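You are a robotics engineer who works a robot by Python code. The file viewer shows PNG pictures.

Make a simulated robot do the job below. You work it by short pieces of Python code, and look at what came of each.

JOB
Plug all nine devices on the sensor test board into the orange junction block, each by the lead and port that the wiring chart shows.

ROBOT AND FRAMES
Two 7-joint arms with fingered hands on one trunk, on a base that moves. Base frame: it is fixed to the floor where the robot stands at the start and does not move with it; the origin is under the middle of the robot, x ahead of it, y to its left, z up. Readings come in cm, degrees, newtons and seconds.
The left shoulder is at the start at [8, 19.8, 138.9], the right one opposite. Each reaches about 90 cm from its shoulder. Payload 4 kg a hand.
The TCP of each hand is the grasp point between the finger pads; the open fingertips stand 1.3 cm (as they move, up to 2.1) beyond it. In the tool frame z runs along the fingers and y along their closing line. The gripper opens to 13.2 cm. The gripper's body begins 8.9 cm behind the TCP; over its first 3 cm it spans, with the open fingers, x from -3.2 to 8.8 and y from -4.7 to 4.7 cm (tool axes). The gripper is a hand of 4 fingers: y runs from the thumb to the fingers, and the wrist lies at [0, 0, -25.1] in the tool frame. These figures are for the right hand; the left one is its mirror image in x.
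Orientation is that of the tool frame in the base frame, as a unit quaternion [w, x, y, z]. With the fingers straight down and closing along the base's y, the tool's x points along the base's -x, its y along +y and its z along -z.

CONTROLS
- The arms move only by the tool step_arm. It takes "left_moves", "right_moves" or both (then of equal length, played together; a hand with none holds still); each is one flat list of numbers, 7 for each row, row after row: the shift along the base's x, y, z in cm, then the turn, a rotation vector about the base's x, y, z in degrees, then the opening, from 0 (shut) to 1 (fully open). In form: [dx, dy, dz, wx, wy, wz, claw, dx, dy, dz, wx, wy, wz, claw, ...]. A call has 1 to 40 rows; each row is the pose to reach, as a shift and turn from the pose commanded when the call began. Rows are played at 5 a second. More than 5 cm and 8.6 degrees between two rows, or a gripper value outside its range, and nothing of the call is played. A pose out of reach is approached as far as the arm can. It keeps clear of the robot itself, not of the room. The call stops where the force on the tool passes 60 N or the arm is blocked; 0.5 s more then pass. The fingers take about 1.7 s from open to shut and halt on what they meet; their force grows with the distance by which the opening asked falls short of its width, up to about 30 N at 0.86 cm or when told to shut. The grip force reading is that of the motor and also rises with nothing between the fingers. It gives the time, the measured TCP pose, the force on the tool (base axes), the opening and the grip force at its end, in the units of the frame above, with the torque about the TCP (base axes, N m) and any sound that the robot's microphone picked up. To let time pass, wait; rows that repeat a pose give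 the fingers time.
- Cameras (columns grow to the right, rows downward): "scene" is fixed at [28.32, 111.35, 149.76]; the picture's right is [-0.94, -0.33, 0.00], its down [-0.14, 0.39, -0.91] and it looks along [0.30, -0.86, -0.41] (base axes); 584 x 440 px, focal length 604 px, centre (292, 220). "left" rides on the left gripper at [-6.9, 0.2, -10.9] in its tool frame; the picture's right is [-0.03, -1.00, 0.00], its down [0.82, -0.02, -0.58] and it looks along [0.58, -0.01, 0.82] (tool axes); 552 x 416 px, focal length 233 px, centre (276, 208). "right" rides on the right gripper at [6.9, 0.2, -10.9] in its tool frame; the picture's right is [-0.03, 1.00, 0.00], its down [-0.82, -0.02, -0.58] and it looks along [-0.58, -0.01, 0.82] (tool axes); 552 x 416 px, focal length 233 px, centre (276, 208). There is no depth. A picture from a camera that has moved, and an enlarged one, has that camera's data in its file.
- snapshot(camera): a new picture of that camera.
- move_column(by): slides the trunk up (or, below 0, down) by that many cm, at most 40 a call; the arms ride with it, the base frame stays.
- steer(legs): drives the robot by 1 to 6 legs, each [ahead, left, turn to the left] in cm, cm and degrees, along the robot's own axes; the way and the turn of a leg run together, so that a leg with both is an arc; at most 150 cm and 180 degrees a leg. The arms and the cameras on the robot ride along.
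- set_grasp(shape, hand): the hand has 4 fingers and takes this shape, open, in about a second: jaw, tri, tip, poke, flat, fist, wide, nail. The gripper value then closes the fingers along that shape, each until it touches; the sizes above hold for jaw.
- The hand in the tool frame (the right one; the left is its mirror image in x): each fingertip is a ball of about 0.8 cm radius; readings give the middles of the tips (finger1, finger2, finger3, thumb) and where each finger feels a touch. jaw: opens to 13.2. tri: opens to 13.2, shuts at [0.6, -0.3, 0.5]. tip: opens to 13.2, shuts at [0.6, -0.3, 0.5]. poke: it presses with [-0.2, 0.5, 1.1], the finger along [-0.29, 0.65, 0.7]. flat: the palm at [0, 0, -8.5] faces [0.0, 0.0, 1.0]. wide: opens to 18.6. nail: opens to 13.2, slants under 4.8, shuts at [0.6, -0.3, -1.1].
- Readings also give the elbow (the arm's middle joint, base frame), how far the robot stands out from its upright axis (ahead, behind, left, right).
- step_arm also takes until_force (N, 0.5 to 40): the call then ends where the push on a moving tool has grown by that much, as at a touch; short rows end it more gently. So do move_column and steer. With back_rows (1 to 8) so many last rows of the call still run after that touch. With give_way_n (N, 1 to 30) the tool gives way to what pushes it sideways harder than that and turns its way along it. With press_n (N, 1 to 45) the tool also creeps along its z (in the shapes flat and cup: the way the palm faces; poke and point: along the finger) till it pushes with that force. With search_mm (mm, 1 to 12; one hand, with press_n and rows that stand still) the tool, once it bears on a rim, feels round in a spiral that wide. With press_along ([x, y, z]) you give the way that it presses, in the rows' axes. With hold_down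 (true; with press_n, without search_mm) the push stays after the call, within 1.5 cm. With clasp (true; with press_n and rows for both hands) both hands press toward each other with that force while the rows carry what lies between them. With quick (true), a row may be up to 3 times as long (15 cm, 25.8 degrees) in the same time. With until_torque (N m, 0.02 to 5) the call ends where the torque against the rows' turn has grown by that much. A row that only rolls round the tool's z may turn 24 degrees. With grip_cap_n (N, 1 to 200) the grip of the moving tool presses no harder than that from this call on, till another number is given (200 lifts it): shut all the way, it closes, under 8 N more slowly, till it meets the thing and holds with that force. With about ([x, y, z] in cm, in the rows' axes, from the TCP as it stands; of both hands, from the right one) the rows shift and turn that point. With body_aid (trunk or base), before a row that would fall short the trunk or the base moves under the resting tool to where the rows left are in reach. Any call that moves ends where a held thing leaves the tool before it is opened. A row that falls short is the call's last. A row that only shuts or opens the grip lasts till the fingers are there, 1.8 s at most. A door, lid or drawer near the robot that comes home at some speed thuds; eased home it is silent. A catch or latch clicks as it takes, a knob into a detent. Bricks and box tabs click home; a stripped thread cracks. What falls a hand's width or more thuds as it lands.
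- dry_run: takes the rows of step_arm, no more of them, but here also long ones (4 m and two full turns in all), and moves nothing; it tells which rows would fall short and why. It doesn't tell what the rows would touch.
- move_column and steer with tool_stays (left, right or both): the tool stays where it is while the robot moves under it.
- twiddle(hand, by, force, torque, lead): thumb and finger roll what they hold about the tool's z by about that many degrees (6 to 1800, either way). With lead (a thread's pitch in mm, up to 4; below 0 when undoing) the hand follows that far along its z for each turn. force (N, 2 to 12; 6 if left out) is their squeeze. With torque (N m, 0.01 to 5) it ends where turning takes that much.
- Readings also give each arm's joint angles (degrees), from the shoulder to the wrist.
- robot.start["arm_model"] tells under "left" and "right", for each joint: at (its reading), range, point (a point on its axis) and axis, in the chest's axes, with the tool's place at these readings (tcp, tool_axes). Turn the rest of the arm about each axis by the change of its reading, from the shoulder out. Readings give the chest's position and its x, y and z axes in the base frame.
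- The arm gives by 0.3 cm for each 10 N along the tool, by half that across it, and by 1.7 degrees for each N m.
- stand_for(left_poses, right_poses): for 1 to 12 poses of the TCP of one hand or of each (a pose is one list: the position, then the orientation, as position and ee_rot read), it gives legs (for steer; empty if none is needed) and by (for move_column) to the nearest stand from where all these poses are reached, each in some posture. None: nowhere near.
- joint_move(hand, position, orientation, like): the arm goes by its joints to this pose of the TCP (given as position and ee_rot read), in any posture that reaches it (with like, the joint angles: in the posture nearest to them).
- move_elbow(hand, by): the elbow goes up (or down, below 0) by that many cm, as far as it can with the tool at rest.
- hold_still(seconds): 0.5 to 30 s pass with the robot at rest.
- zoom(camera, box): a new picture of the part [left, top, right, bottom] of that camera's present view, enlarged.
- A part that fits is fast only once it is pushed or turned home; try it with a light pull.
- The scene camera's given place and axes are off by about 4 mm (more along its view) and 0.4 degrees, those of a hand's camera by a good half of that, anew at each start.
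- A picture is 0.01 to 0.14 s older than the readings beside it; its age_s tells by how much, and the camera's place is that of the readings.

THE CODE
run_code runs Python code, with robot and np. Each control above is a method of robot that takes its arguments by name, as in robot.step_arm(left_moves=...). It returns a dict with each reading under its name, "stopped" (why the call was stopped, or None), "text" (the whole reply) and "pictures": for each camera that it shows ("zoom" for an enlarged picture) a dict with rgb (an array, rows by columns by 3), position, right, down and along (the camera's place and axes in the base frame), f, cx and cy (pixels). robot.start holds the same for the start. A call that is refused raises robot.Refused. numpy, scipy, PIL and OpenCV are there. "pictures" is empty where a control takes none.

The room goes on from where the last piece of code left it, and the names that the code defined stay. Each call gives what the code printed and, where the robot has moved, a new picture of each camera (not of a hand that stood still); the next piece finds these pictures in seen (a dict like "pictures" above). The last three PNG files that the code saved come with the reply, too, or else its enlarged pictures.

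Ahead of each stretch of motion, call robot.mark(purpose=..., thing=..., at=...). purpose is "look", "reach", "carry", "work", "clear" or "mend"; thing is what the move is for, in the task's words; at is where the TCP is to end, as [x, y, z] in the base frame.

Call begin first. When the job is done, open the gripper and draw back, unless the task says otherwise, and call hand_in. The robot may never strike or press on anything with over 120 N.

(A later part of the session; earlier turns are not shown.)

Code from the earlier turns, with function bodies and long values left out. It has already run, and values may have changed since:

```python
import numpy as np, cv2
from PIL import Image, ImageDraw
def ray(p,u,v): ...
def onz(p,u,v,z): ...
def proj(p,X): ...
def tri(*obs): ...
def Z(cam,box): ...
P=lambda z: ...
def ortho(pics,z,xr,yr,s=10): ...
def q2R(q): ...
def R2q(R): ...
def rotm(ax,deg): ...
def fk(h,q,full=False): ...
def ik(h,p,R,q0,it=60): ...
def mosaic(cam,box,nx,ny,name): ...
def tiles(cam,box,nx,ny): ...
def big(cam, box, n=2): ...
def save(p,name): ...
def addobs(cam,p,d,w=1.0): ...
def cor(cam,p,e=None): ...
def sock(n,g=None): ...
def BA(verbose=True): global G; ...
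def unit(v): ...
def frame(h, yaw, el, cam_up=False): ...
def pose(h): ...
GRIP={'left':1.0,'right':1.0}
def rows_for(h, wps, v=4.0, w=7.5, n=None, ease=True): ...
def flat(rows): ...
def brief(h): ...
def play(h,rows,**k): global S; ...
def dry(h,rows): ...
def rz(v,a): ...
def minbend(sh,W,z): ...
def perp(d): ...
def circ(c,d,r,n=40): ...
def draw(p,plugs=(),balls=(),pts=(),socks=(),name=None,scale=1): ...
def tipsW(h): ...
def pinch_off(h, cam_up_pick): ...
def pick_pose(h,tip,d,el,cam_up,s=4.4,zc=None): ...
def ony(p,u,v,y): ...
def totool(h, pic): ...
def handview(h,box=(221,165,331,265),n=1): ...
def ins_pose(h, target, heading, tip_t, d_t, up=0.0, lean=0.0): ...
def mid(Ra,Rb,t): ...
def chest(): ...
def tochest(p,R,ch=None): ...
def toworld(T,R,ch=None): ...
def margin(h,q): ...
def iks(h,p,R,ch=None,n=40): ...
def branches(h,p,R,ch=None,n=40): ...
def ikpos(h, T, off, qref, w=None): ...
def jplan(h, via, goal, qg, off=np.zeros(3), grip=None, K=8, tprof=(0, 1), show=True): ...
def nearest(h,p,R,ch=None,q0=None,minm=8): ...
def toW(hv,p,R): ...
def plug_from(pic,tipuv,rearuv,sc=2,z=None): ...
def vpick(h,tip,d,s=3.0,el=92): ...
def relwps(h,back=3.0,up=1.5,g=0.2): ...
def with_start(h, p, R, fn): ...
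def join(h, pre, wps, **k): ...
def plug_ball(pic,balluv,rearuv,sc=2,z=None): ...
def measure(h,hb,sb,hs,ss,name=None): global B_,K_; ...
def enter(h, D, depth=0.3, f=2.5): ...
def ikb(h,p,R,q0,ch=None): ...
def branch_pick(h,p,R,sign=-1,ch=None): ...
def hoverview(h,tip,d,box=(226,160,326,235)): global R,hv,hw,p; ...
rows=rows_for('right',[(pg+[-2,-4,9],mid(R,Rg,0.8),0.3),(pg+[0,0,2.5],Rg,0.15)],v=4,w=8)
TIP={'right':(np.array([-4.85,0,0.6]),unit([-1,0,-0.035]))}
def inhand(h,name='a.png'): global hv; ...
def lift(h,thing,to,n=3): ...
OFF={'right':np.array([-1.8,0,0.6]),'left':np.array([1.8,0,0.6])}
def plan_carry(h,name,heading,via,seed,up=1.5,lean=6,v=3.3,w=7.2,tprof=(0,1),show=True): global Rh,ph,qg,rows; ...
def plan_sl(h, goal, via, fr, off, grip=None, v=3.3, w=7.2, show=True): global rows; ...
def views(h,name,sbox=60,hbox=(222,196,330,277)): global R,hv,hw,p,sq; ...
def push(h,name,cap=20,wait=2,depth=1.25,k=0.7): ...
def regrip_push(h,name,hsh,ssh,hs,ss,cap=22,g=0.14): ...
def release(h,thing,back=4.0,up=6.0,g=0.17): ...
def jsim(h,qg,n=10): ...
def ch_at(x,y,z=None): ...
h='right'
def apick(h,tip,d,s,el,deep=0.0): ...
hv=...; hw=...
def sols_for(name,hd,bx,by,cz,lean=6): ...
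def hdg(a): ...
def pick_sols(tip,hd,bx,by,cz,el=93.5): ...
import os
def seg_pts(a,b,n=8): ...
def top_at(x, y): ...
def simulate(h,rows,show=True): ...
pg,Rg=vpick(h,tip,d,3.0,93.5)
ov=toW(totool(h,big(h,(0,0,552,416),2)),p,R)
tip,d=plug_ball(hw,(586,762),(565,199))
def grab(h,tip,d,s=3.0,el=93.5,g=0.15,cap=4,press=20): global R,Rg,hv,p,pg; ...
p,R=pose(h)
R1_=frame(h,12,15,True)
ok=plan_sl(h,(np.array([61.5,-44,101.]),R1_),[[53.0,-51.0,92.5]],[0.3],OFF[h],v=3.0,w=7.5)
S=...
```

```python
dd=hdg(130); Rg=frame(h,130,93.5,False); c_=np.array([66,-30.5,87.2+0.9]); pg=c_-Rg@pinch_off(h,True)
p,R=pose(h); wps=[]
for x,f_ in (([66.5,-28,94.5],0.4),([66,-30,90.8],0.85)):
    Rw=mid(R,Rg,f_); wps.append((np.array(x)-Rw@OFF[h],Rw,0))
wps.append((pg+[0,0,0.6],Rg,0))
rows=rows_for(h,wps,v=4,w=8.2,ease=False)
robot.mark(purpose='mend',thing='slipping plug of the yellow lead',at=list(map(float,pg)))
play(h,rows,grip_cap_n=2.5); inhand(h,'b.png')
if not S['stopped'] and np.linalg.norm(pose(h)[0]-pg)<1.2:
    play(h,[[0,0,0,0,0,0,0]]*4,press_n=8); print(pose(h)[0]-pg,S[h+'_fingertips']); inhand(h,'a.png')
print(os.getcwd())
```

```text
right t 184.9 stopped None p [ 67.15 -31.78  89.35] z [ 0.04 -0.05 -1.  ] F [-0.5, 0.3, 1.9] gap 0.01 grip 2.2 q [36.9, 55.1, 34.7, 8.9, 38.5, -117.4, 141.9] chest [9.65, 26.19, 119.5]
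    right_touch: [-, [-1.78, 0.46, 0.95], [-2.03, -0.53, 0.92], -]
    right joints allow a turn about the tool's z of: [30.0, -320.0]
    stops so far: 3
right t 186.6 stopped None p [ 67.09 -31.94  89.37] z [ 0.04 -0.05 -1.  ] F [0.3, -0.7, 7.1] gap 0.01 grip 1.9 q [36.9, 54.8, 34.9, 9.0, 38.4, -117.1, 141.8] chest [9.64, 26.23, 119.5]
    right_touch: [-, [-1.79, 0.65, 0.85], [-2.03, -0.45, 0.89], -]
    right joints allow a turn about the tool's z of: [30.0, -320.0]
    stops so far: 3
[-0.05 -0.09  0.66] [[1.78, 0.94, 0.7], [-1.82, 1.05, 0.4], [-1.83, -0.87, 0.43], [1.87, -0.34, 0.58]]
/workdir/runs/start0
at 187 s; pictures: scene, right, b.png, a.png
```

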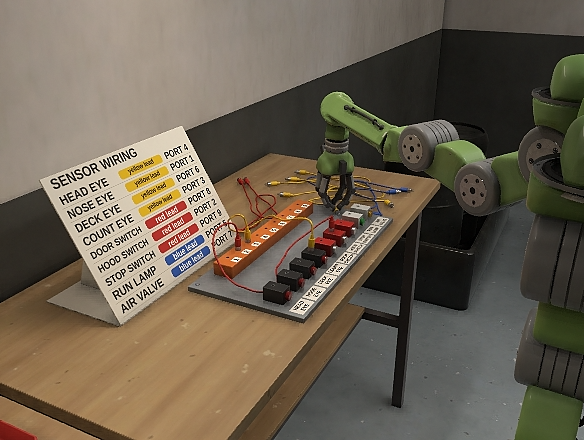

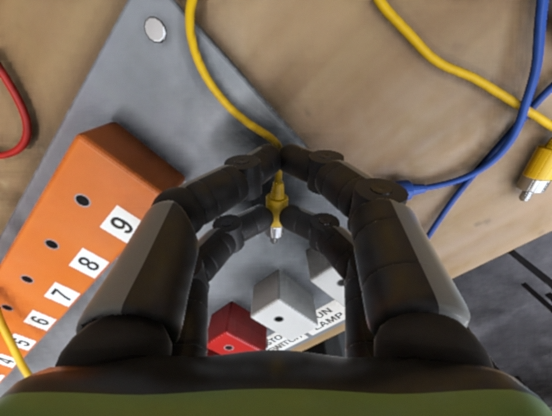

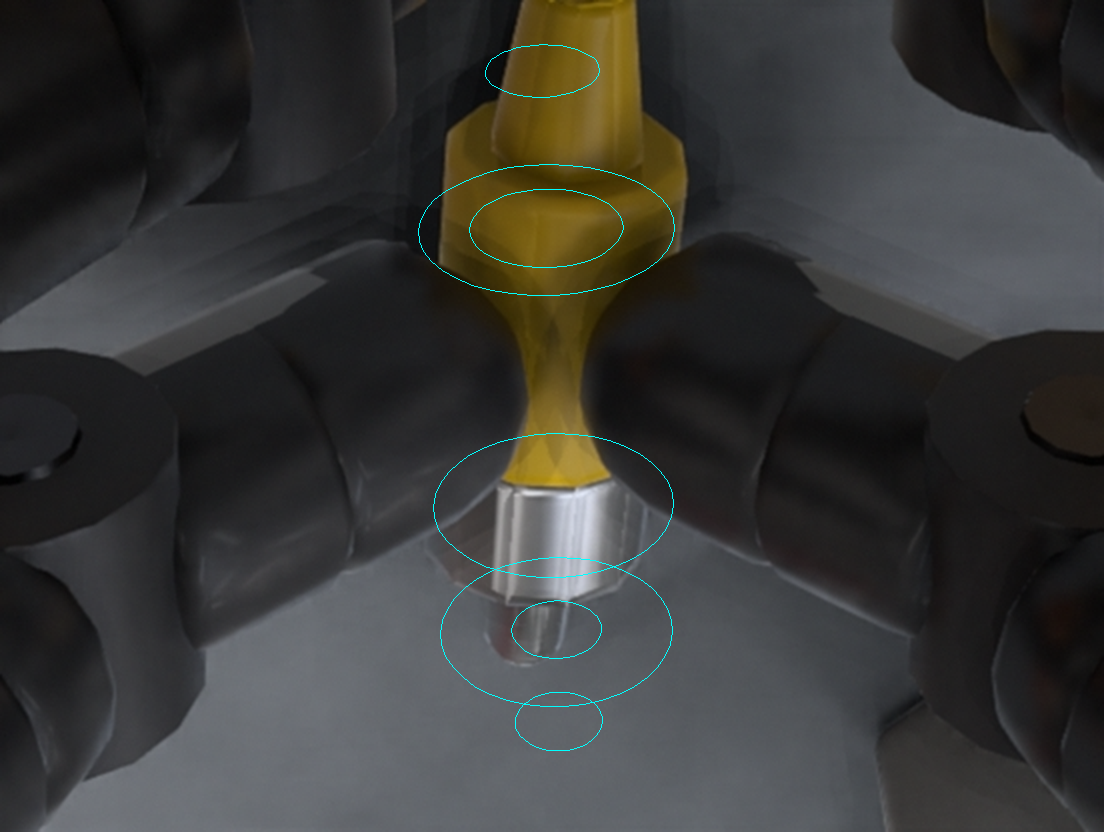

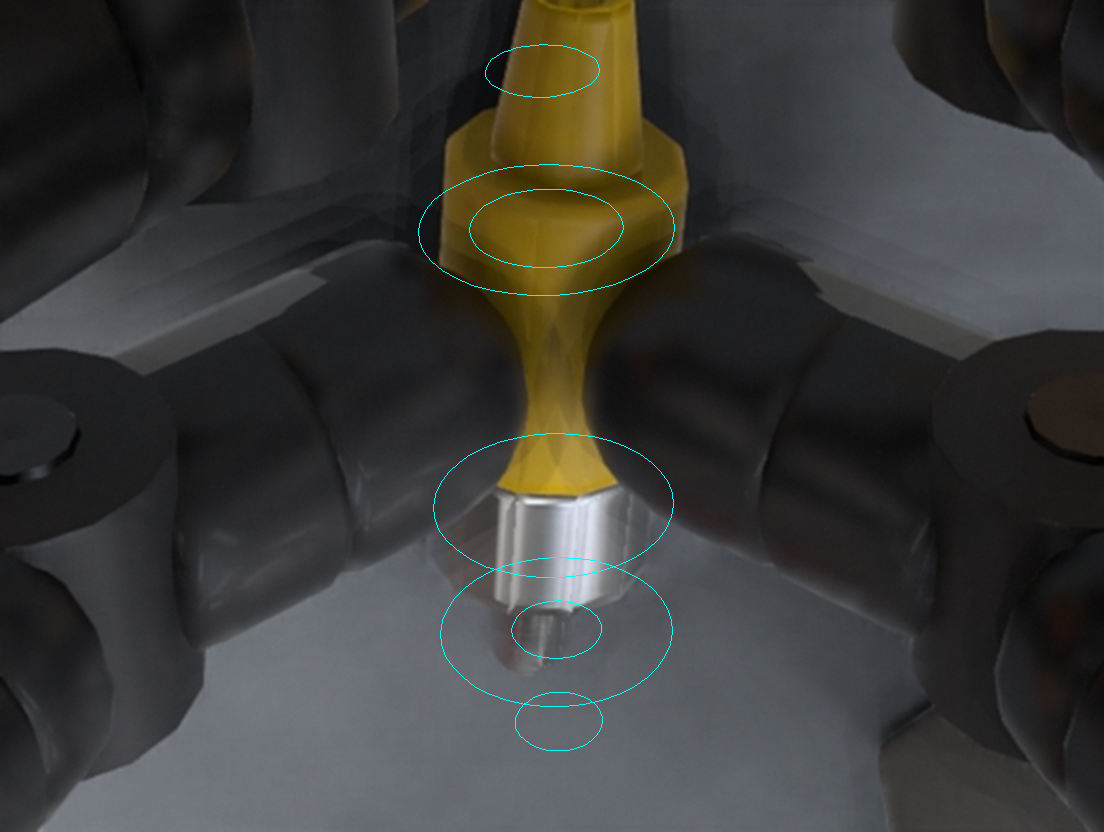

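View /workdir/runs/start0/pics

```text
139M	/workdir/runs/start0/pics
4.0K	/workdir/runs/start0/pics/000_left.json
300K	/workdir/runs/start0/pics/000_left.png
4.0K	/workdir/runs/start0/pics/000_right.json
268K	/workdir/runs/start0/pics/000_right.png
4.0K	/workdir/runs/start0/pics/000_scene.json
380K	/workdir/runs/start0/pics/000_scene.png
4.0K	/workdir/runs/start0/pics/001_left.json
296K	/workdir/runs/start0/pics/001_left.png
4.0K	/workdir/runs/start0/pics/001_right.json
268K	/workdir/runs/start0/pics/001_right.png
4.0K	/workdir/runs/start0/pics/001_scene.json
376K	/workdir/runs/start0/pics/001_scene.png
4.0K	/workdir/runs/start0/pics/002_zoom.json
396K	/workdir/runs/start0/pics/002_zoom.png
4.0K	/workdir/runs/start0/pics/003_zoom.json
404K	/workdir/runs/start0/pics/003_zoom.png
4.0K	/workdir/runs/start0/pics/004_zoom.json
376K	/workdir/runs/start0/pics/004_zoom.png
4.0K	/workdir/runs/start0/pics/005_zoom.json
340K	/workdir/runs/start0/pics/005_zoom.png
4.0K	/workdir/runs/start0/pics/006_zoom.json
256K	/workdir/runs/start0/pics/006_zoom.png
4.0K	/workdir/runs/start0/pics/007_zoom.json
264K	/workdir/runs/start0/pics/007_zoom.png
4.0K	/workdir/runs/start0/pics/008_zoom.json
356K	/workdir/runs/start0/pics/008_zoom.png
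4.0K	/workdir/runs/start0/pics/009_zoom.json
340K	/workdir/runs/start0/pics/009_zoom.png
4.0K	/workdir/runs/start0/pics/010_zoom.json
316K	/workdir/runs/start0/pics/010_zoom.png
4.0K	/workdir/runs/start0/pics/011_zoom.json
316K	/workdir/runs/start0/pics/011_zoom.png
4.0K	/workdir/runs/start0/pics/012_zoom.json
324K	/workdir/runs/start0/pics/012_zoom.png
4.0K	/workdir/runs/start0/pics/013_zoom.json
336K	/workdir/runs/start0/pics/013_zoom.png
4.0K	/workdir/runs/start0/pics/014_zoom.json
336K	/workdir/runs/start0/pics/014_zoom.png
4.0K	/workdir/runs/start0/pics/015_zoom.json
324K	/workdir/runs/start0/pics/015_zoom.png
4.0K	/workdir/runs/start0/pics/016_zoom.json
272K	/workdir/runs/start0/pics/016_zoom.png
4.0K	/workdir/runs/start0/pics/017_zoom.json
388K	/workdir/runs/start0/pics/017_zoom.png
4.0K	/workdir/runs/start0/pics/018_zoom.json
352K	/workdir/runs/start0/pics/018_zoom.png
4.0K	/workdir/runs/start0/pics/019_zoom.json
264K	/workdir/runs/start0/pics/019_zoom.png
4.0K	/workdir/runs/start0/pics/020_zoom.json
356K	/workdir/runs/start0/pics/020_zoom.png
4.0K	/workdir/runs/start0/pics/021_zoom.json
340K	/workdir/runs/start0/pics/021_zoom.png
4.0K	/workdir/runs/start0/pics/022_zoom.json
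260K	/workdir/runs/start0/pics/022_zoom.png
4.0K	/workdir/runs/start0/pics/024_left.json
292K	/workdir/runs/start0/pics/024_left.png
4.0K	/workdir/runs/start0/pics/024_right.json
268K	/workdir/runs/start0/pics/024_right.png
4.0K	/workdir/runs/start0/pics/024_scene.json
380K	/workdir/runs/start0/pics/024_scene.png
4.0K	/workdir/runs/start0/pics/025_zoom.json
320K	/workdir/runs/start0/pics/025_zoom.png
4.0K	/workdir/runs/start0/pics/026_zoom.json
252K	/workdir/runs/start0/pics/026_zoom.png
4.0K	/workdir/runs/start0/pics/027_zoom.json
248K	/workdir/runs/start0/pics/027_zoom.png
4.0K	/workdir/runs/start0/pics/028_zoom.json
320K	/workdir/runs/start0/pics/028_zoom.png
4.0K	/workdir/runs/start0/pics/029_zoom.json
248K	/workdir/runs/start0/pics/029_zoom.png
4.0K	/workdir/runs/start0/pics/030_zoom.json
264K	/workdir/runs/start0/pics/030_zoom.png
4.0K	/workdir/runs/start0/pics/032_left.json
296K	/workdir/runs/start0/pics/032_left.png
4.0K	/workdir/runs/start0/pics/032_right.json
304K	/workdir/runs/start0/pics/032_right.png
4.0K	/workdir/runs/start0/pics/032_scene.json
388K	/workdir/runs/start0/pics/032_scene.png
4.0K	/workdir/runs/start0/pics/033_zoom.json
248K	/workdir/runs/start0/pics/033_zoom.png
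4.0K	/workdir/runs/start0/pics/034_zoom.json
248K	/workdir/runs/start0/pics/034_zoom.png
4.0K	/workdir/runs/start0/pics/035_zoom.json
248K	/workdir/runs/start0/pics/035_zoom.png
4.0K	/workdir/runs/start0/pics/036_zoom.json
244K	/workdir/runs/start0/pics/036_zoom.png
4.0K	/workdir/runs/start0/pics/037_zoom.json
252K	/workdir/runs/start0/pics/037_zoom.png
4.0K	/workdir/runs/start0/pics/038_zoom.json
264K	/workdir/runs/start0/pics/038_zoom.png
4.0K	/workdir/runs/start0/pics/039_zoom.json
232K	/workdir/runs/start0/pics/039_zoom.png
4.0K	/workdir/runs/start0/pics/040_zoom.json
228K	/workdir/runs/start0/pics/040_zoom.png
4.0K	/workdir/runs/start0/pics/041_zoom.json
248K	/workdir/runs/start0/pics/041_zoom.png
4.0K	/workdir/runs/start0/pics/042_zoom.json
244K	/workdir/runs/start0/pics/042_zoom.png
4.0K	/workdir/runs/start0/pics/043_zoom.json
240K	/workdir/runs/start0/pics/043_zoom.png
4.0K	/workdir/runs/start0/pics/044_zoom.json
264K	/workdir/runs/start0/pics/044_zoom.png
4.0K	/workdir/runs/start0/pics/045_zoom.json
280K	/workdir/runs/start0/pics/045_zoom.png
4.0K	/workdir/runs/start0/pics/046_zoom.json
256K	/workdir/runs/start0/pics/046_zoom.png
4.0K	/workdir/runs/start0/pics/047_zoom.json
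252K	/workdir/runs/start0/pics/047_zoom.png
4.0K	/workdir/runs/start0/pics/048_zoom.json
232K	/workdir/runs/start0/pics/048_zoom.png
4.0K	/workdir/runs/start0/pics/049_zoom.json
256K	/workdir/runs/start0/pics/049_zoom.png
4.0K	/workdir/runs/start0/pics/050_zoom.json
252K	/workdir/runs/start0/pics/050_zoom.png
4.0K	/workdir/runs/start0/pics/051_zoom.json
252K	/workdir/runs/start0/pics/051_zoom.png
4.0K	/workdir/runs/start0/pics/052_zoom.json
228K	/workdir/runs/start0/pics/052_zoom.png
4.0K	/workdir/runs/start0/pics/053_zoom.json
272K	/workdir/runs/start0/pics/053_zoom.png
4.0K	/workdir/runs/start0/pics/054_zoom.json
256K	/workdir/runs/start0/pics/054_zoom.png
4.0K	/workdir/runs/start0/pics/058_left.json
288K	/workdir/runs/start0/pics/058_left.png
4.0K	/workdir/runs/start0/pics/058_right.json
304K	/workdir/runs/start0/pics/058_right.png
4.0K	/workdir/runs/start0/pics/058_scene.json
388K	/workdir/runs/start0/pics/058_scene.png
4.0K	/workdir/runs/start0/pics/061_zoom.json
376K	/workdir/runs/start0/pics/061_zoom.png
4.0K	/workdir/runs/start0/pics/062_zoom.json
340K	/workdir/runs/start0/pics/062_zoom.png
4.0K	/workdir/runs/start0/pics/063_zoom.json
280K	/workdir/runs/start0/pics/063_zoom.png
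4.0K	/workdir/runs/start0/pics/064_zoom.json
264K	/workdir/runs/start0/pics/064_zoom.png
4.0K	/workdir/runs/start0/pics/065_zoom.json
232K	/workdir/runs/start0/pics/065_zoom.png
4.0K	/workdir/runs/start0/pics/066_zoom.json
228K	/workdir/runs/start0/pics/066_zoom.png
4.0K	/workdir/runs/start0/pics/067_zoom.json
236K	/workdir/runs/start0/pics/067_zoom.png
4.0K	/workdir/runs/start0/pics/068_zoom.json
256K	/workdir/runs/start0/pics/068_zoom.png
4.0K	/workdir/runs/start0/pics/069_left.json
260K	/workdir/runs/start0/pics/069_left.png
4.0K	/workdir/runs/start0/pics/069_right.json
304K	/workdir/runs/start0/pics/069_right.png
4.0K	/workdir/runs/start0/pics/069_scene.json
380K	/workdir/runs/start0/pics/069_scene.png
4.0K	/workdir/runs/start0/pics/070_zoom.json
236K	/workdir/runs/start0/pics/070_zoom.png
4.0K	/workdir/runs/start0/pics/071_zoom.json
328K	/workdir/runs/start0/pics/071_zoom.png
4.0K	/workdir/runs/start0/pics/072_zoom.json
220K	/workdir/runs/start0/pics/072_zoom.png
4.0K	/workdir/runs/start0/pics/073_zoom.json
220K	/workdir/runs/start0/pics/073_zoom.png
4.0K	/workdir/runs/start0/pics/074_zoom.json
232K	/workdir/runs/start0/pics/074_zoom.png
4.0K	/workdir/runs/start0/pics/075_zoom.json
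244K	/workdir/runs/start0/pics/075_zoom.png
4.0K	/workdir/runs/start0/pics/079_left.json
260K	/workdir/runs/start0/pics/079_left.png
4.0K	/workdir/runs/start0/pics/079_right.json
300K	/workdir/runs/start0/pics/079_right.png
4.0K	/workdir/runs/start0/pics/079_scene.json
372K	/workdir/runs/start0/pics/079_scene.png
4.0K	/workdir/runs/start0/pics/080_zoom.json
232K	/workdir/runs/start0/pics/080_zoom.png
4.0K	/workdir/runs/start0/pics/081_zoom.json
228K	/workdir/runs/start0/pics/081_zoom.png
4.0K	/workdir/runs/start0/pics/082_zoom.json
240K	/workdir/runs/start0/pics/082_zoom.png
4.0K	/workdir/runs/start0/pics/083_zoom.json
288K	/workdir/runs/start0/pics/083_zoom.png
4.0K	/workdir/runs/start0/pics/084_zoom.json
260K	/workdir/runs/start0/pics/084_zoom.png
< truncated lines 180-760 >
328K	/workdir/runs/start0/pics/357_zoom.png
4.0K	/workdir/runs/start0/pics/358_zoom.json
320K	/workdir/runs/start0/pics/358_zoom.png
4.0K	/workdir/runs/start0/pics/359_zoom.json
372K	/workdir/runs/start0/pics/359_zoom.png
4.0K	/workdir/runs/start0/pics/360_zoom.json
348K	/workdir/runs/start0/pics/360_zoom.png
4.0K	/workdir/runs/start0/pics/362_zoom.json
248K	/workdir/runs/start0/pics/362_zoom.png
4.0K	/workdir/runs/start0/pics/363_zoom.json
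316K	/workdir/runs/start0/pics/363_zoom.png
4.0K	/workdir/runs/start0/pics/364_left.json
248K	/workdir/runs/start0/pics/364_left.png
4.0K	/workdir/runs/start0/pics/364_right.json
324K	/workdir/runs/start0/pics/364_right.png
4.0K	/workdir/runs/start0/pics/364_scene.json
360K	/workdir/runs/start0/pics/364_scene.png
4.0K	/workdir/runs/start0/pics/365_zoom.json
344K	/workdir/runs/start0/pics/365_zoom.png
4.0K	/workdir/runs/start0/pics/366_zoom.json
304K	/workdir/runs/start0/pics/366_zoom.png
4.0K	/workdir/runs/start0/pics/367_zoom.json
328K	/workdir/runs/start0/pics/367_zoom.png
4.0K	/workdir/runs/start0/pics/368_zoom.json
324K	/workdir/runs/start0/pics/368_zoom.png
4.0K	/workdir/runs/start0/pics/369_zoom.json
260K	/workdir/runs/start0/pics/369_zoom.png
4.0K	/workdir/runs/start0/pics/370_zoom.json
292K	/workdir/runs/start0/pics/370_zoom.png
4.0K	/workdir/runs/start0/pics/371_zoom.json
248K	/workdir/runs/start0/pics/371_zoom.png
4.0K	/workdir/runs/start0/pics/372_zoom.json
244K	/workdir/runs/start0/pics/372_zoom.png
4.0K	/workdir/runs/start0/pics/373_zoom.json
292K	/workdir/runs/start0/pics/373_zoom.png
4.0K	/workdir/runs/start0/pics/375_left.json
244K	/workdir/runs/start0/pics/375_left.png
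4.0K	/workdir/runs/start0/pics/375_right.json
320K	/workdir/runs/start0/pics/375_right.png
4.0K	/workdir/runs/start0/pics/375_scene.json
360K	/workdir/runs/start0/pics/375_scene.png
4.0K	/workdir/runs/start0/pics/378_zoom.json
256K	/workdir/runs/start0/pics/378_zoom.png
4.0K	/workdir/runs/start0/pics/379_zoom.json
296K	/workdir/runs/start0/pics/379_zoom.png
4.0K	/workdir/runs/start0/pics/380_left.json
248K	/workdir/runs/start0/pics/380_left.png
4.0K	/workdir/runs/start0/pics/380_right.json
280K	/workdir/runs/start0/pics/380_right.png
4.0K	/workdir/runs/start0/pics/380_scene.json
368K	/workdir/runs/start0/pics/380_scene.png
4.0K	/workdir/runs/start0/pics/383_zoom.json
252K	/workdir/runs/start0/pics/383_zoom.png
4.0K	/workdir/runs/start0/pics/384_zoom.json
296K	/workdir/runs/start0/pics/384_zoom.png
4.0K	/workdir/runs/start0/pics/385_left.json
248K	/workdir/runs/start0/pics/385_left.png
4.0K	/workdir/runs/start0/pics/385_right.json
280K	/workdir/runs/start0/pics/385_right.png
4.0K	/workdir/runs/start0/pics/385_scene.json
368K	/workdir/runs/start0/pics/385_scene.png
4.0K	/workdir/runs/start0/pics/387_left.json
244K	/workdir/runs/start0/pics/387_left.png
4.0K	/workdir/runs/start0/pics/387_right.json
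276K	/workdir/runs/start0/pics/387_right.png
4.0K	/workdir/runs/start0/pics/387_scene.json
368K	/workdir/runs/start0/pics/387_scene.png
4.0K	/workdir/runs/start0/pics/389_zoom.json
252K	/workdir/runs/start0/pics/389_zoom.png
4.0K	/workdir/runs/start0/pics/390_zoom.json
312K	/workdir/runs/start0/pics/390_zoom.png
4.0K	/workdir/runs/start0/pics/391_left.json
244K	/workdir/runs/start0/pics/391_left.png
4.0K	/workdir/runs/start0/pics/391_right.json
324K	/workdir/runs/start0/pics/391_right.png
4.0K	/workdir/runs/start0/pics/391_scene.json
360K	/workdir/runs/start0/pics/391_scene.png
4.0K	/workdir/runs/start0/pics/393_zoom.json
252K	/workdir/runs/start0/pics/393_zoom.png
4.0K	/workdir/runs/start0/pics/394_zoom.json
316K	/workdir/runs/start0/pics/394_zoom.png
4.0K	/workdir/runs/start0/pics/395_left.json
244K	/workdir/runs/start0/pics/395_left.png
4.0K	/workdir/runs/start0/pics/395_right.json
328K	/workdir/runs/start0/pics/395_right.png
4.0K	/workdir/runs/start0/pics/395_scene.json
360K	/workdir/runs/start0/pics/395_scene.png
4.0K	/workdir/runs/start0/pics/397_zoom.json
256K	/workdir/runs/start0/pics/397_zoom.png
4.0K	/workdir/runs/start0/pics/398_zoom.json
316K	/workdir/runs/start0/pics/398_zoom.png
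4.0K	/workdir/runs/start0/pics/399_left.json
248K	/workdir/runs/start0/pics/399_left.png
4.0K	/workdir/runs/start0/pics/399_right.json
324K	/workdir/runs/start0/pics/399_right.png
4.0K	/workdir/runs/start0/pics/399_scene.json
360K	/workdir/runs/start0/pics/399_scene.png
4.0K	/workdir/runs/start0/pics/401_zoom.json
240K	/workdir/runs/start0/pics/401_zoom.png
4.0K	/workdir/runs/start0/pics/402_zoom.json
236K	/workdir/runs/start0/pics/402_zoom.png
4.0K	/workdir/runs/start0/pics/403_zoom.json
252K	/workdir/runs/start0/pics/403_zoom.png
4.0K	/workdir/runs/start0/pics/404_zoom.json
296K	/workdir/runs/start0/pics/404_zoom.png
4.0K	/workdir/runs/start0/pics/405_zoom.json
320K	/workdir/runs/start0/pics/405_zoom.png
4.0K	/workdir/runs/start0/pics/406_zoom.json
320K	/workdir/runs/start0/pics/406_zoom.png
4.0K	/workdir/runs/start0/pics/407_zoom.json
348K	/workdir/runs/start0/pics/407_zoom.png
4.0K	/workdir/runs/start0/pics/408_zoom.json
332K	/workdir/runs/start0/pics/408_zoom.png
4.0K	/workdir/runs/start0/pics/409_zoom.json
300K	/workdir/runs/start0/pics/409_zoom.png
4.0K	/workdir/runs/start0/pics/410_left.json
244K	/workdir/runs/start0/pics/410_left.png
4.0K	/workdir/runs/start0/pics/410_right.json
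324K	/workdir/runs/start0/pics/410_right.png
4.0K	/workdir/runs/start0/pics/410_scene.json
364K	/workdir/runs/start0/pics/410_scene.png
4.0K	/workdir/runs/start0/pics/412_left.json
244K	/workdir/runs/start0/pics/412_left.png
4.0K	/workdir/runs/start0/pics/412_right.json
324K	/workdir/runs/start0/pics/412_right.png
4.0K	/workdir/runs/start0/pics/412_scene.json
364K	/workdir/runs/start0/pics/412_scene.png
4.0K	/workdir/runs/start0/pics/414_zoom.json
264K	/workdir/runs/start0/pics/414_zoom.png
4.0K	/workdir/runs/start0/pics/415_zoom.json
248K	/workdir/runs/start0/pics/415_zoom.png
4.0K	/workdir/runs/start0/pics/416_zoom.json
264K	/workdir/runs/start0/pics/416_zoom.png
4.0K	/workdir/runs/start0/pics/417_zoom.json
236K	/workdir/runs/start0/pics/417_zoom.png
4.0K	/workdir/runs/start0/pics/419_zoom.json
240K	/workdir/runs/start0/pics/419_zoom.png
4.0K	/workdir/runs/start0/pics/420_left.json
240K	/workdir/runs/start0/pics/420_left.png
4.0K	/workdir/runs/start0/pics/420_right.json
280K	/workdir/runs/start0/pics/420_right.png
4.0K	/workdir/runs/start0/pics/420_scene.json
372K	/workdir/runs/start0/pics/420_scene.png
4.0K	/workdir/runs/start0/pics/423_zoom.json
244K	/workdir/runs/start0/pics/423_zoom.png
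4.0K	/workdir/runs/start0/pics/426_zoom.json
248K	/workdir/runs/start0/pics/426_zoom.png
4.0K	/workdir/runs/start0/pics/427_left.json
248K	/workdir/runs/start0/pics/427_left.png
4.0K	/workdir/runs/start0/pics/427_right.json
280K	/workdir/runs/start0/pics/427_right.png
4.0K	/workdir/runs/start0/pics/427_scene.json
372K	/workdir/runs/start0/pics/427_scene.png
4.0K	/workdir/runs/start0/pics/431_zoom.json
264K	/workdir/runs/start0/pics/431_zoom.png
4.0K	/workdir/runs/start0/pics/432_zoom.json
296K	/workdir/runs/start0/pics/432_zoom.png
4.0K	/workdir/runs/start0/pics/433_zoom.json
308K	/workdir/runs/start0/pics/433_zoom.png
4.0K	/workdir/runs/start0/pics/434_zoom.json
332K	/workdir/runs/start0/pics/434_zoom.png
4.0K	/workdir/runs/start0/pics/435_zoom.json
332K	/workdir/runs/start0/pics/435_zoom.png
4.0K	/workdir/runs/start0/pics/436_left.json
244K	/workdir/runs/start0/pics/436_left.png
4.0K	/workdir/runs/start0/pics/436_right.json
316K	/workdir/runs/start0/pics/436_right.png
4.0K	/workdir/runs/start0/pics/436_scene.json
372K	/workdir/runs/start0/pics/436_scene.png
4.0K	/workdir/runs/start0/pics/438_zoom.json
240K	/workdir/runs/start0/pics/438_zoom.png
4.0K	/workdir/runs/start0/pics/440_zoom.json
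240K	/workdir/runs/start0/pics/440_zoom.png
4.0K	/workdir/runs/start0/pics/441_left.json
244K	/workdir/runs/start0/pics/441_left.png
4.0K	/workdir/runs/start0/pics/441_right.json
296K	/workdir/runs/start0/pics/441_right.png
4.0K	/workdir/runs/start0/pics/441_scene.json
376K	/workdir/runs/start0/pics/441_scene.png
```

```python
import glob, json
fs=sorted(glob.glob('pics/*_right.png'))
fs=[f for f in fs if 69<=int(os.path.basename(f)[:3])<=215]
print(len(fs),[os.path.basename(f)[:3] for f in fs])
n=len(fs); cols=6; W,H=240,200
I=Image.new('RGB',(cols*W,((n+cols-1)//cols)*H))
for i,f in enumerate(fs):
    im=Image.open(f).crop((156,110,396,310)); ImageDraw.Draw(im).text((4,4),os.path.basename(f)[:3],fill='cyan'); I.paste(im,((i%cols)*W,(i//cols)*H))
I.save('a.png')
```

```text
30 ['069', '079', '091', '102', '107', '111', '115', '118', '121', '127', '131', '135', '139', '142', '145', '150', '152', '159', '165', '169', '173', '177', '181', '186', '190', '195', '202', '206', '210', '214']
at 187 s; pictures: a.png
```

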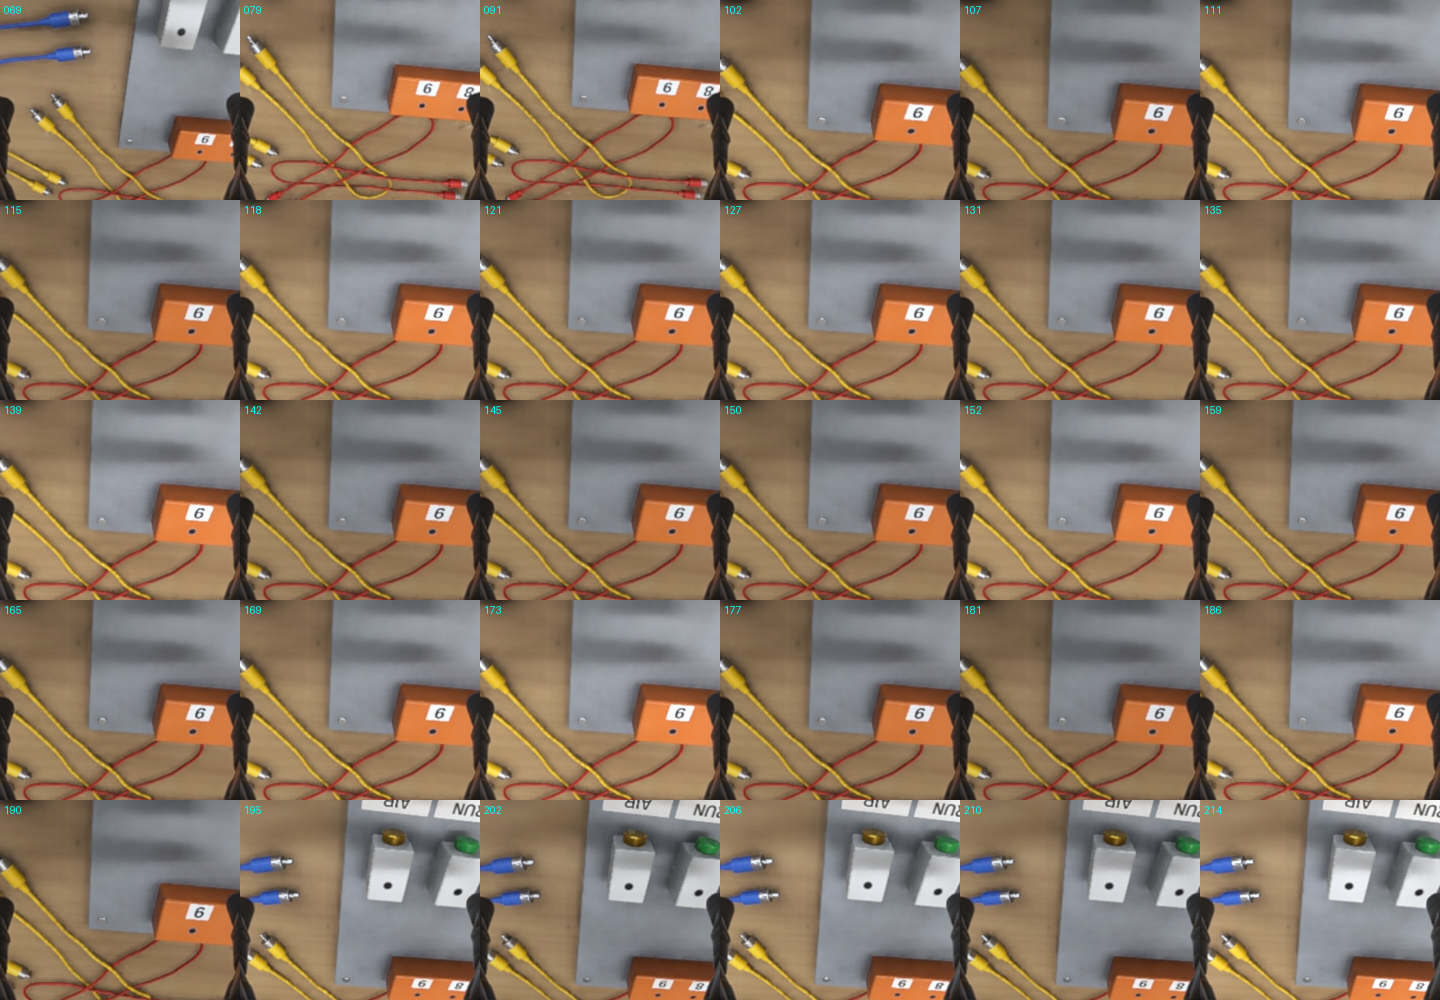

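```python
fs=sorted(glob.glob('pics/*_left.png'))
fs=[f for f in fs if 102<=int(os.path.basename(f)[:3])<=195]
n=len(fs); cols=5; W,H=280,250
I=Image.new('RGB',(cols*W,((n+cols-1)//cols)*H))
for i,f in enumerate(fs):
    im=Image.open(f).crop((176,115,376,293)).resize((W,H),Image.LANCZOS); ImageDraw.Draw(im).text((4,4),os.path.basename(f)[:3],fill='cyan'); I.paste(im,((i%cols)*W,(i//cols)*H))
I.save('a.png')
```

```text
at 187 s; pictures: a.png
```

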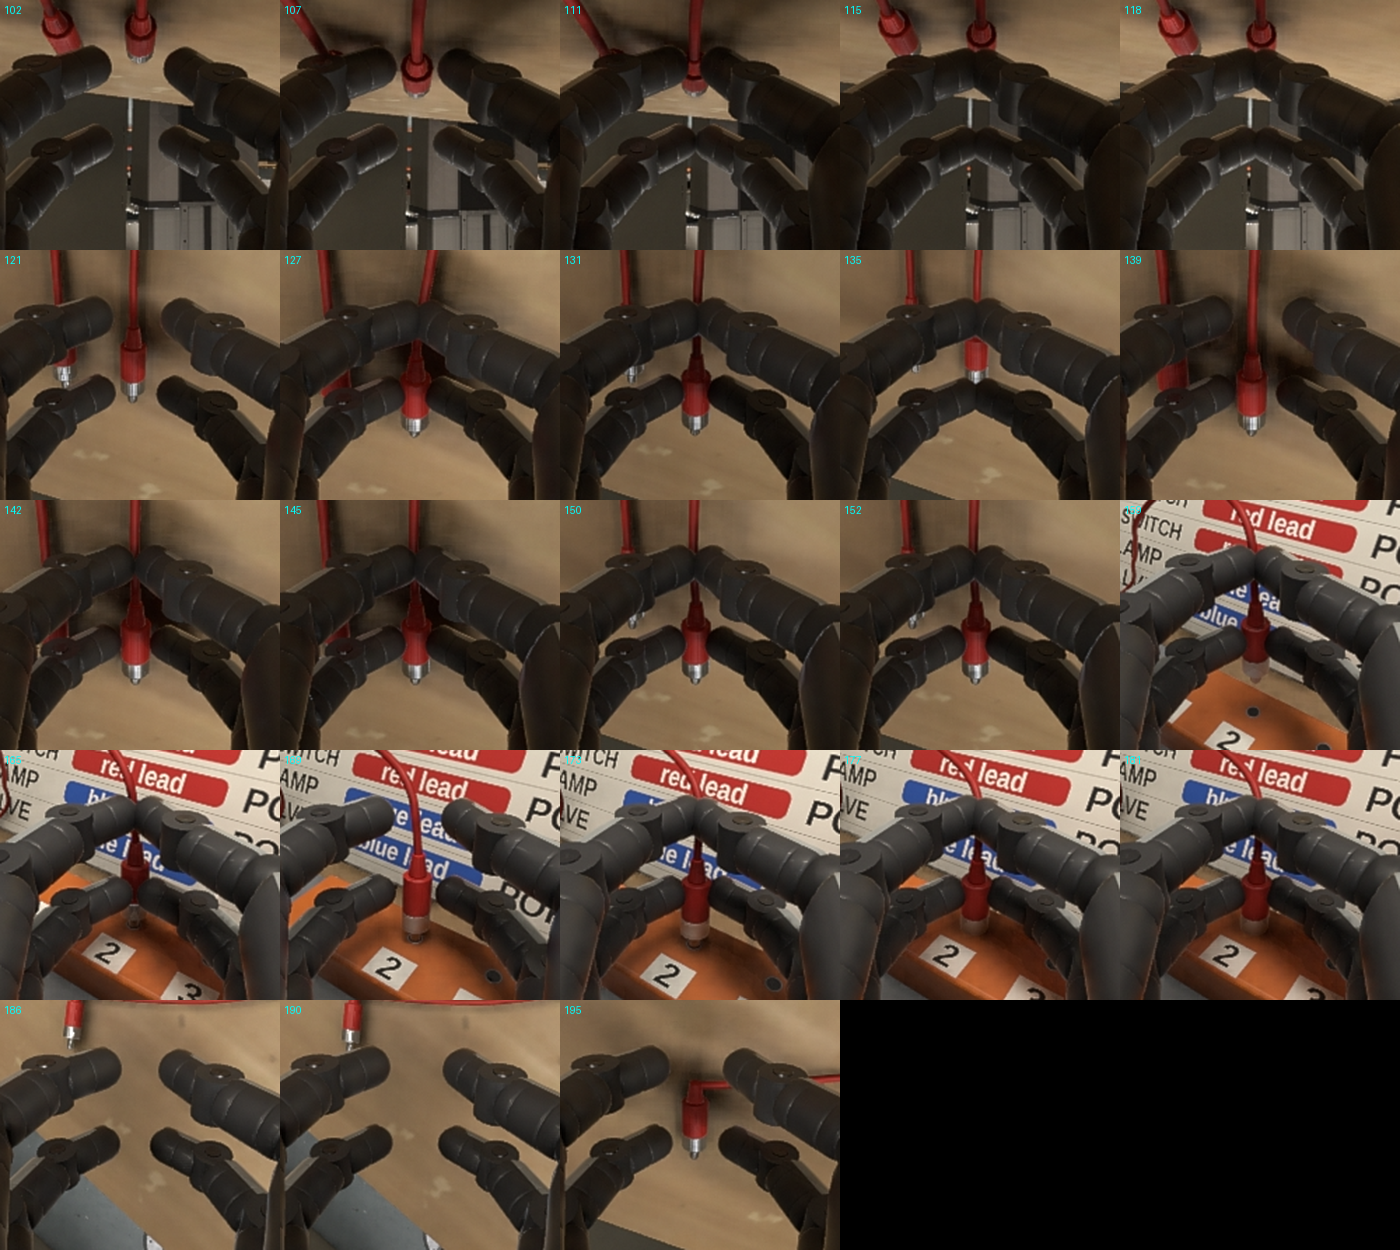

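```python
fs=[f for f in sorted(glob.glob('pics/*_left.png')) if int(os.path.basename(f)[:3]) in (58,69,79,91) or 200<=int(os.path.basename(f)[:3])<=235]
fs+=[f for f in sorted(glob.glob('pics/*_right.png')) if 235<=int(os.path.basename(f)[:3])<=365]
n=len(fs); cols=6; W,H=240,210
I=Image.new('RGB',(cols*W,((n+cols-1)//cols)*H))
for i,f in enumerate(fs):
    im=Image.open(f).crop((146,105,406,333)).resize((W,H),Image.LANCZOS); ImageDraw.Draw(im).text((4,4),os.path.basename(f)[:5],fill='cyan'); I.paste(im,((i%cols)*W,(i//cols)*H))
I.save('a.png'); print(n)
```

```text
31
at 187 s; pictures: a.png
```

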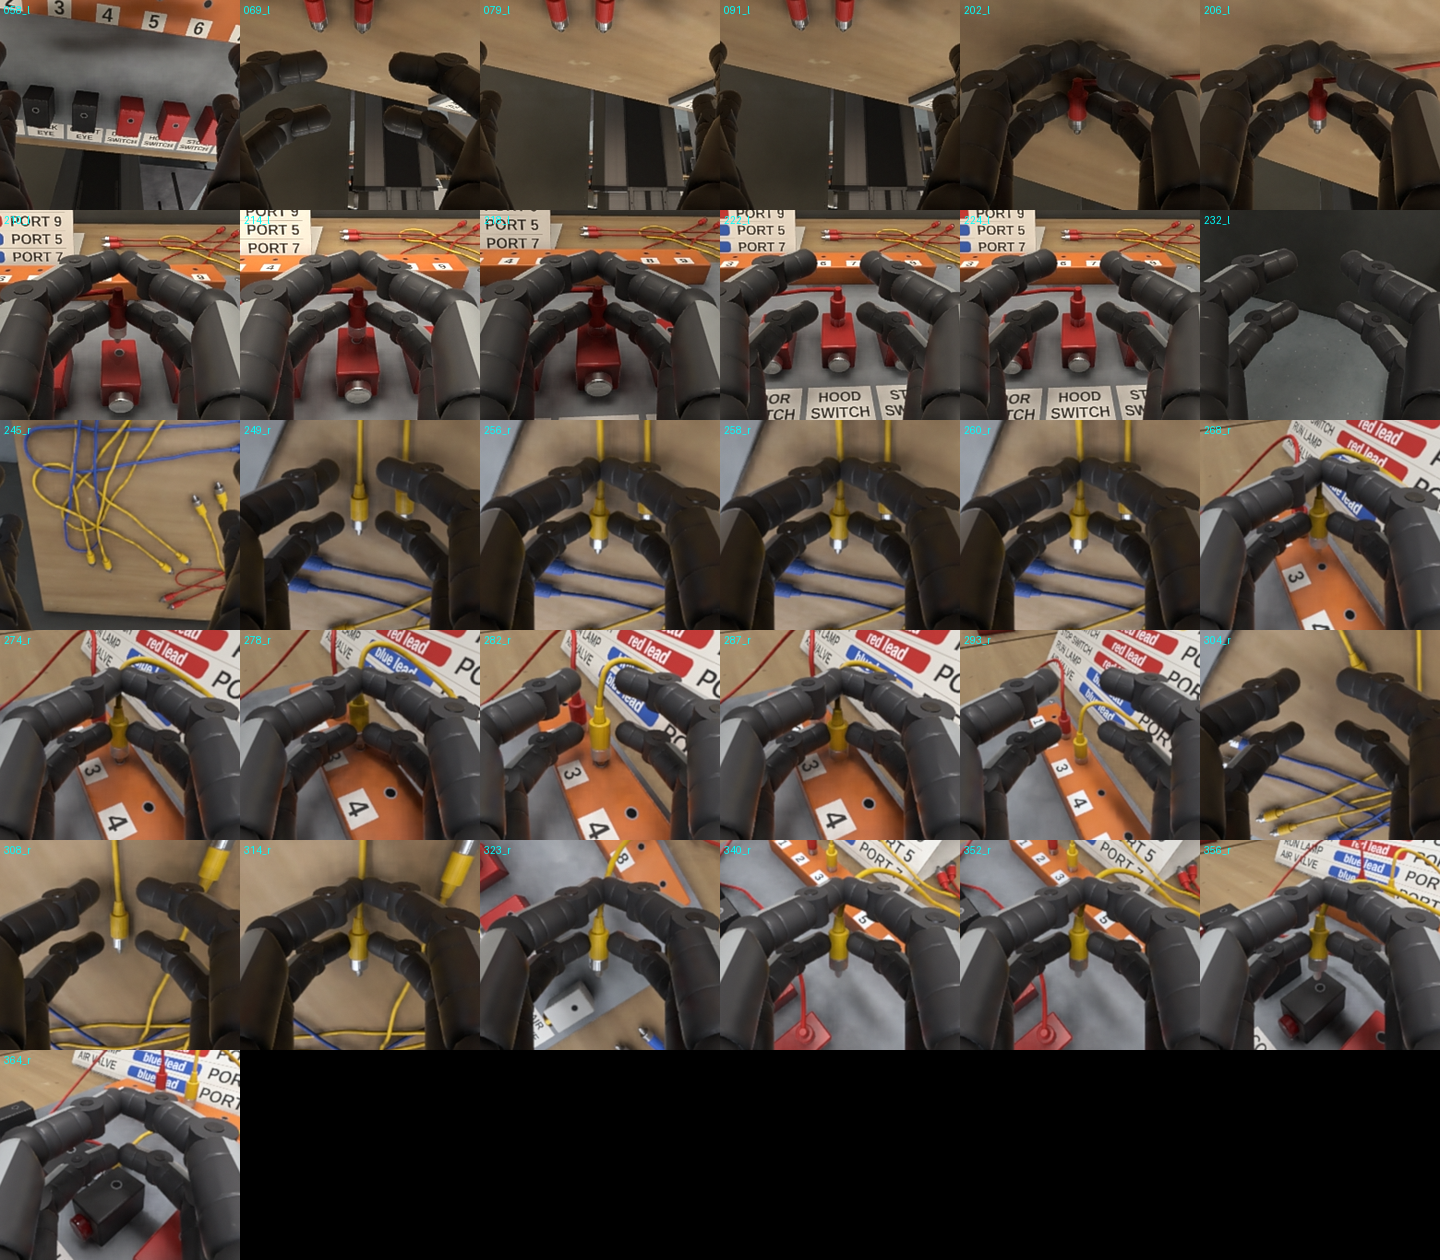

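```python
robot.mark(purpose='mend',thing='plug of the yellow lead, for a deeper pinch',at=list(map(float,pg)))
play(h,[[0,0,0.2,0,0,0,.16],[0,0,1.0,0,0,0,.2],[0,0,2.6,0,0,0,.3],[0,0,3.6,0,0,0,.4]])
S=robot.set_grasp(shape='nail',hand=h); GRIP[h]=1.0; brief(h); print(S[h+'_fingertips'])
play(h,[[0,0,0,0,0,0,.19]]); print(S[h+'_fingertips'])
p,R=pose(h); hv=totool(h,Z(h,[176,130,376,281])); hw=toW(hv,p,R); draw(hw,name='a.png',scale=2)
u,v=proj(cor('scene',robot.start['pictures']['scene']),p); sq=cor('scene',Z('scene',[u-30,v-22,u+30,v+23])); draw(sq,name='b.png',scale=2)
```

```text
right t 187.9 stopped None p [ 67.11 -31.98  92.49] z [ 0.04 -0.05 -1.  ] F [-0.1, 0.7, 0.6] gap 3.97 grip 0.1 q [36.9, 56.1, 34.3, 13.7, 43.1, -125.3, 146.4] chest [9.55, 26.21, 119.36]
    right joints allow a turn about the tool's z of: [30.0, -330.0]
    stops so far: 3
right t 188.8 stopped None p [ 67.12 -31.99  92.49] z [ 0.04 -0.05 -1.  ] F [0.3, -0.1, 0.0] gap 12.5 grip 0.0 q [36.9, 56.1, 34.3, 13.7, 43.1, -125.3, 146.4] chest [9.57, 26.2, 119.35]
    stops so far: 3
[[1.77, 7.29, 0.54], [-1.77, 7.28, 0.58], [-1.81, -7.27, 0.63], [1.94, -7.26, 0.61]]
right t 191.5 stopped None p [ 67.12 -31.99  92.48] z [ 0.04 -0.05 -1.  ] F [0.0, -0.8, 0.2] gap 2.54 grip 0.0 q [36.9, 56.1, 34.3, 13.7, 43.1, -125.3, 146.4] chest [9.57, 26.2, 119.35]
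    right joints allow a turn about the tool's z of: [30.0, -330.0]
    stops so far: 3
[[1.93, 2.0, -1.13], [-1.77, 1.98, -1.13], [-1.82, -1.96, -1.15], [1.94, -2.09, -1.04]]
at 192 s; pictures: scene, right, a.png, b.png
```

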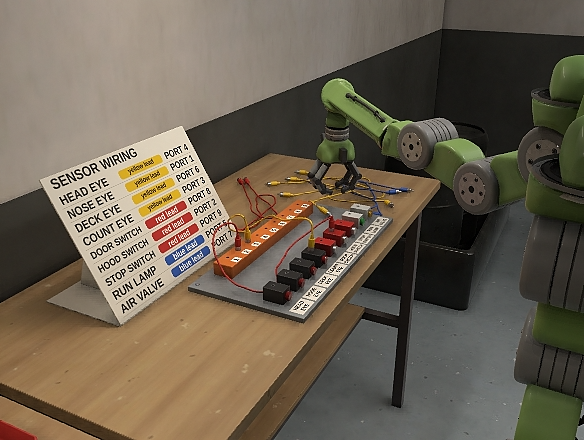

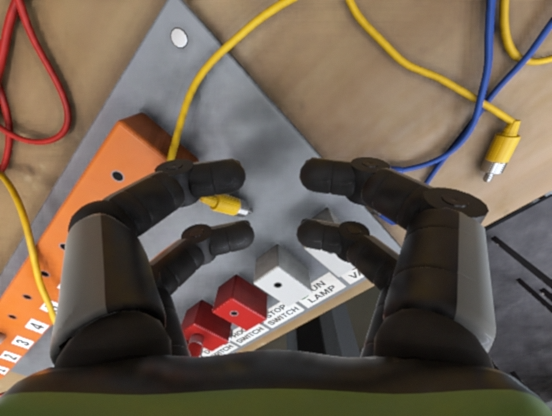

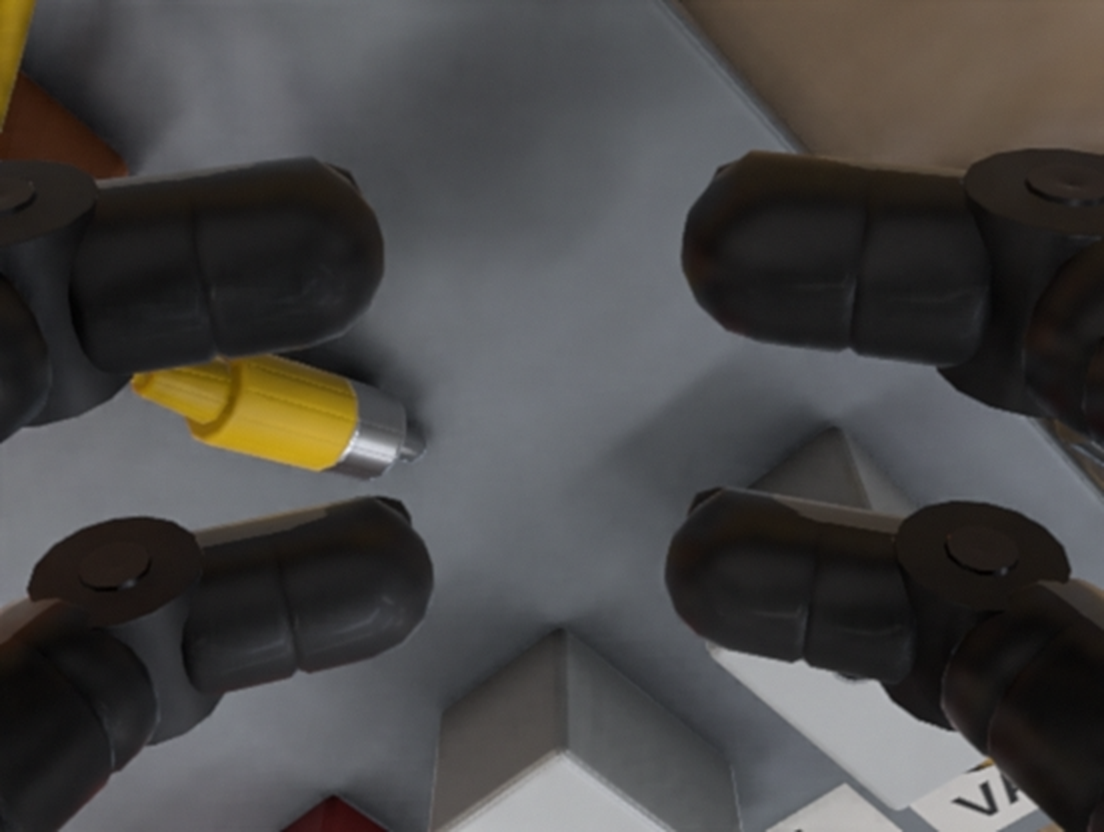

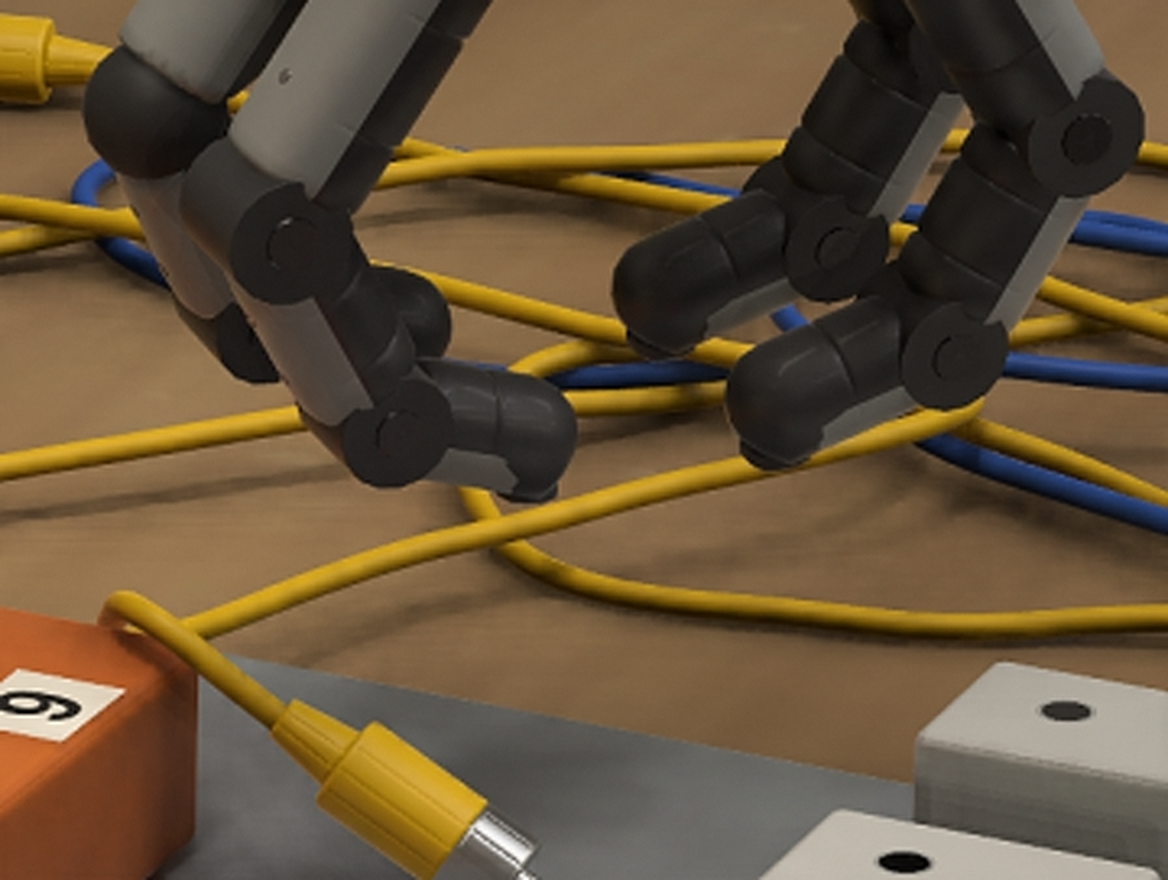

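```python
sq=cor('scene',Z('scene',[u-36,v-12,u+30,v+38])); draw(sq,name='b.png',scale=2,pts=[p+R@np.array(t) for t in S[h+'_fingertips']])
hv=totool(h,Z(h,[140,130,300,251])); hw=toW(hv,p,R); draw(hw,name='a.png',scale=2,pts=[p+R@np.array(t) for t in S[h+'_fingertips']])
```

```text
at 192 s; pictures: b.png, a.png
```

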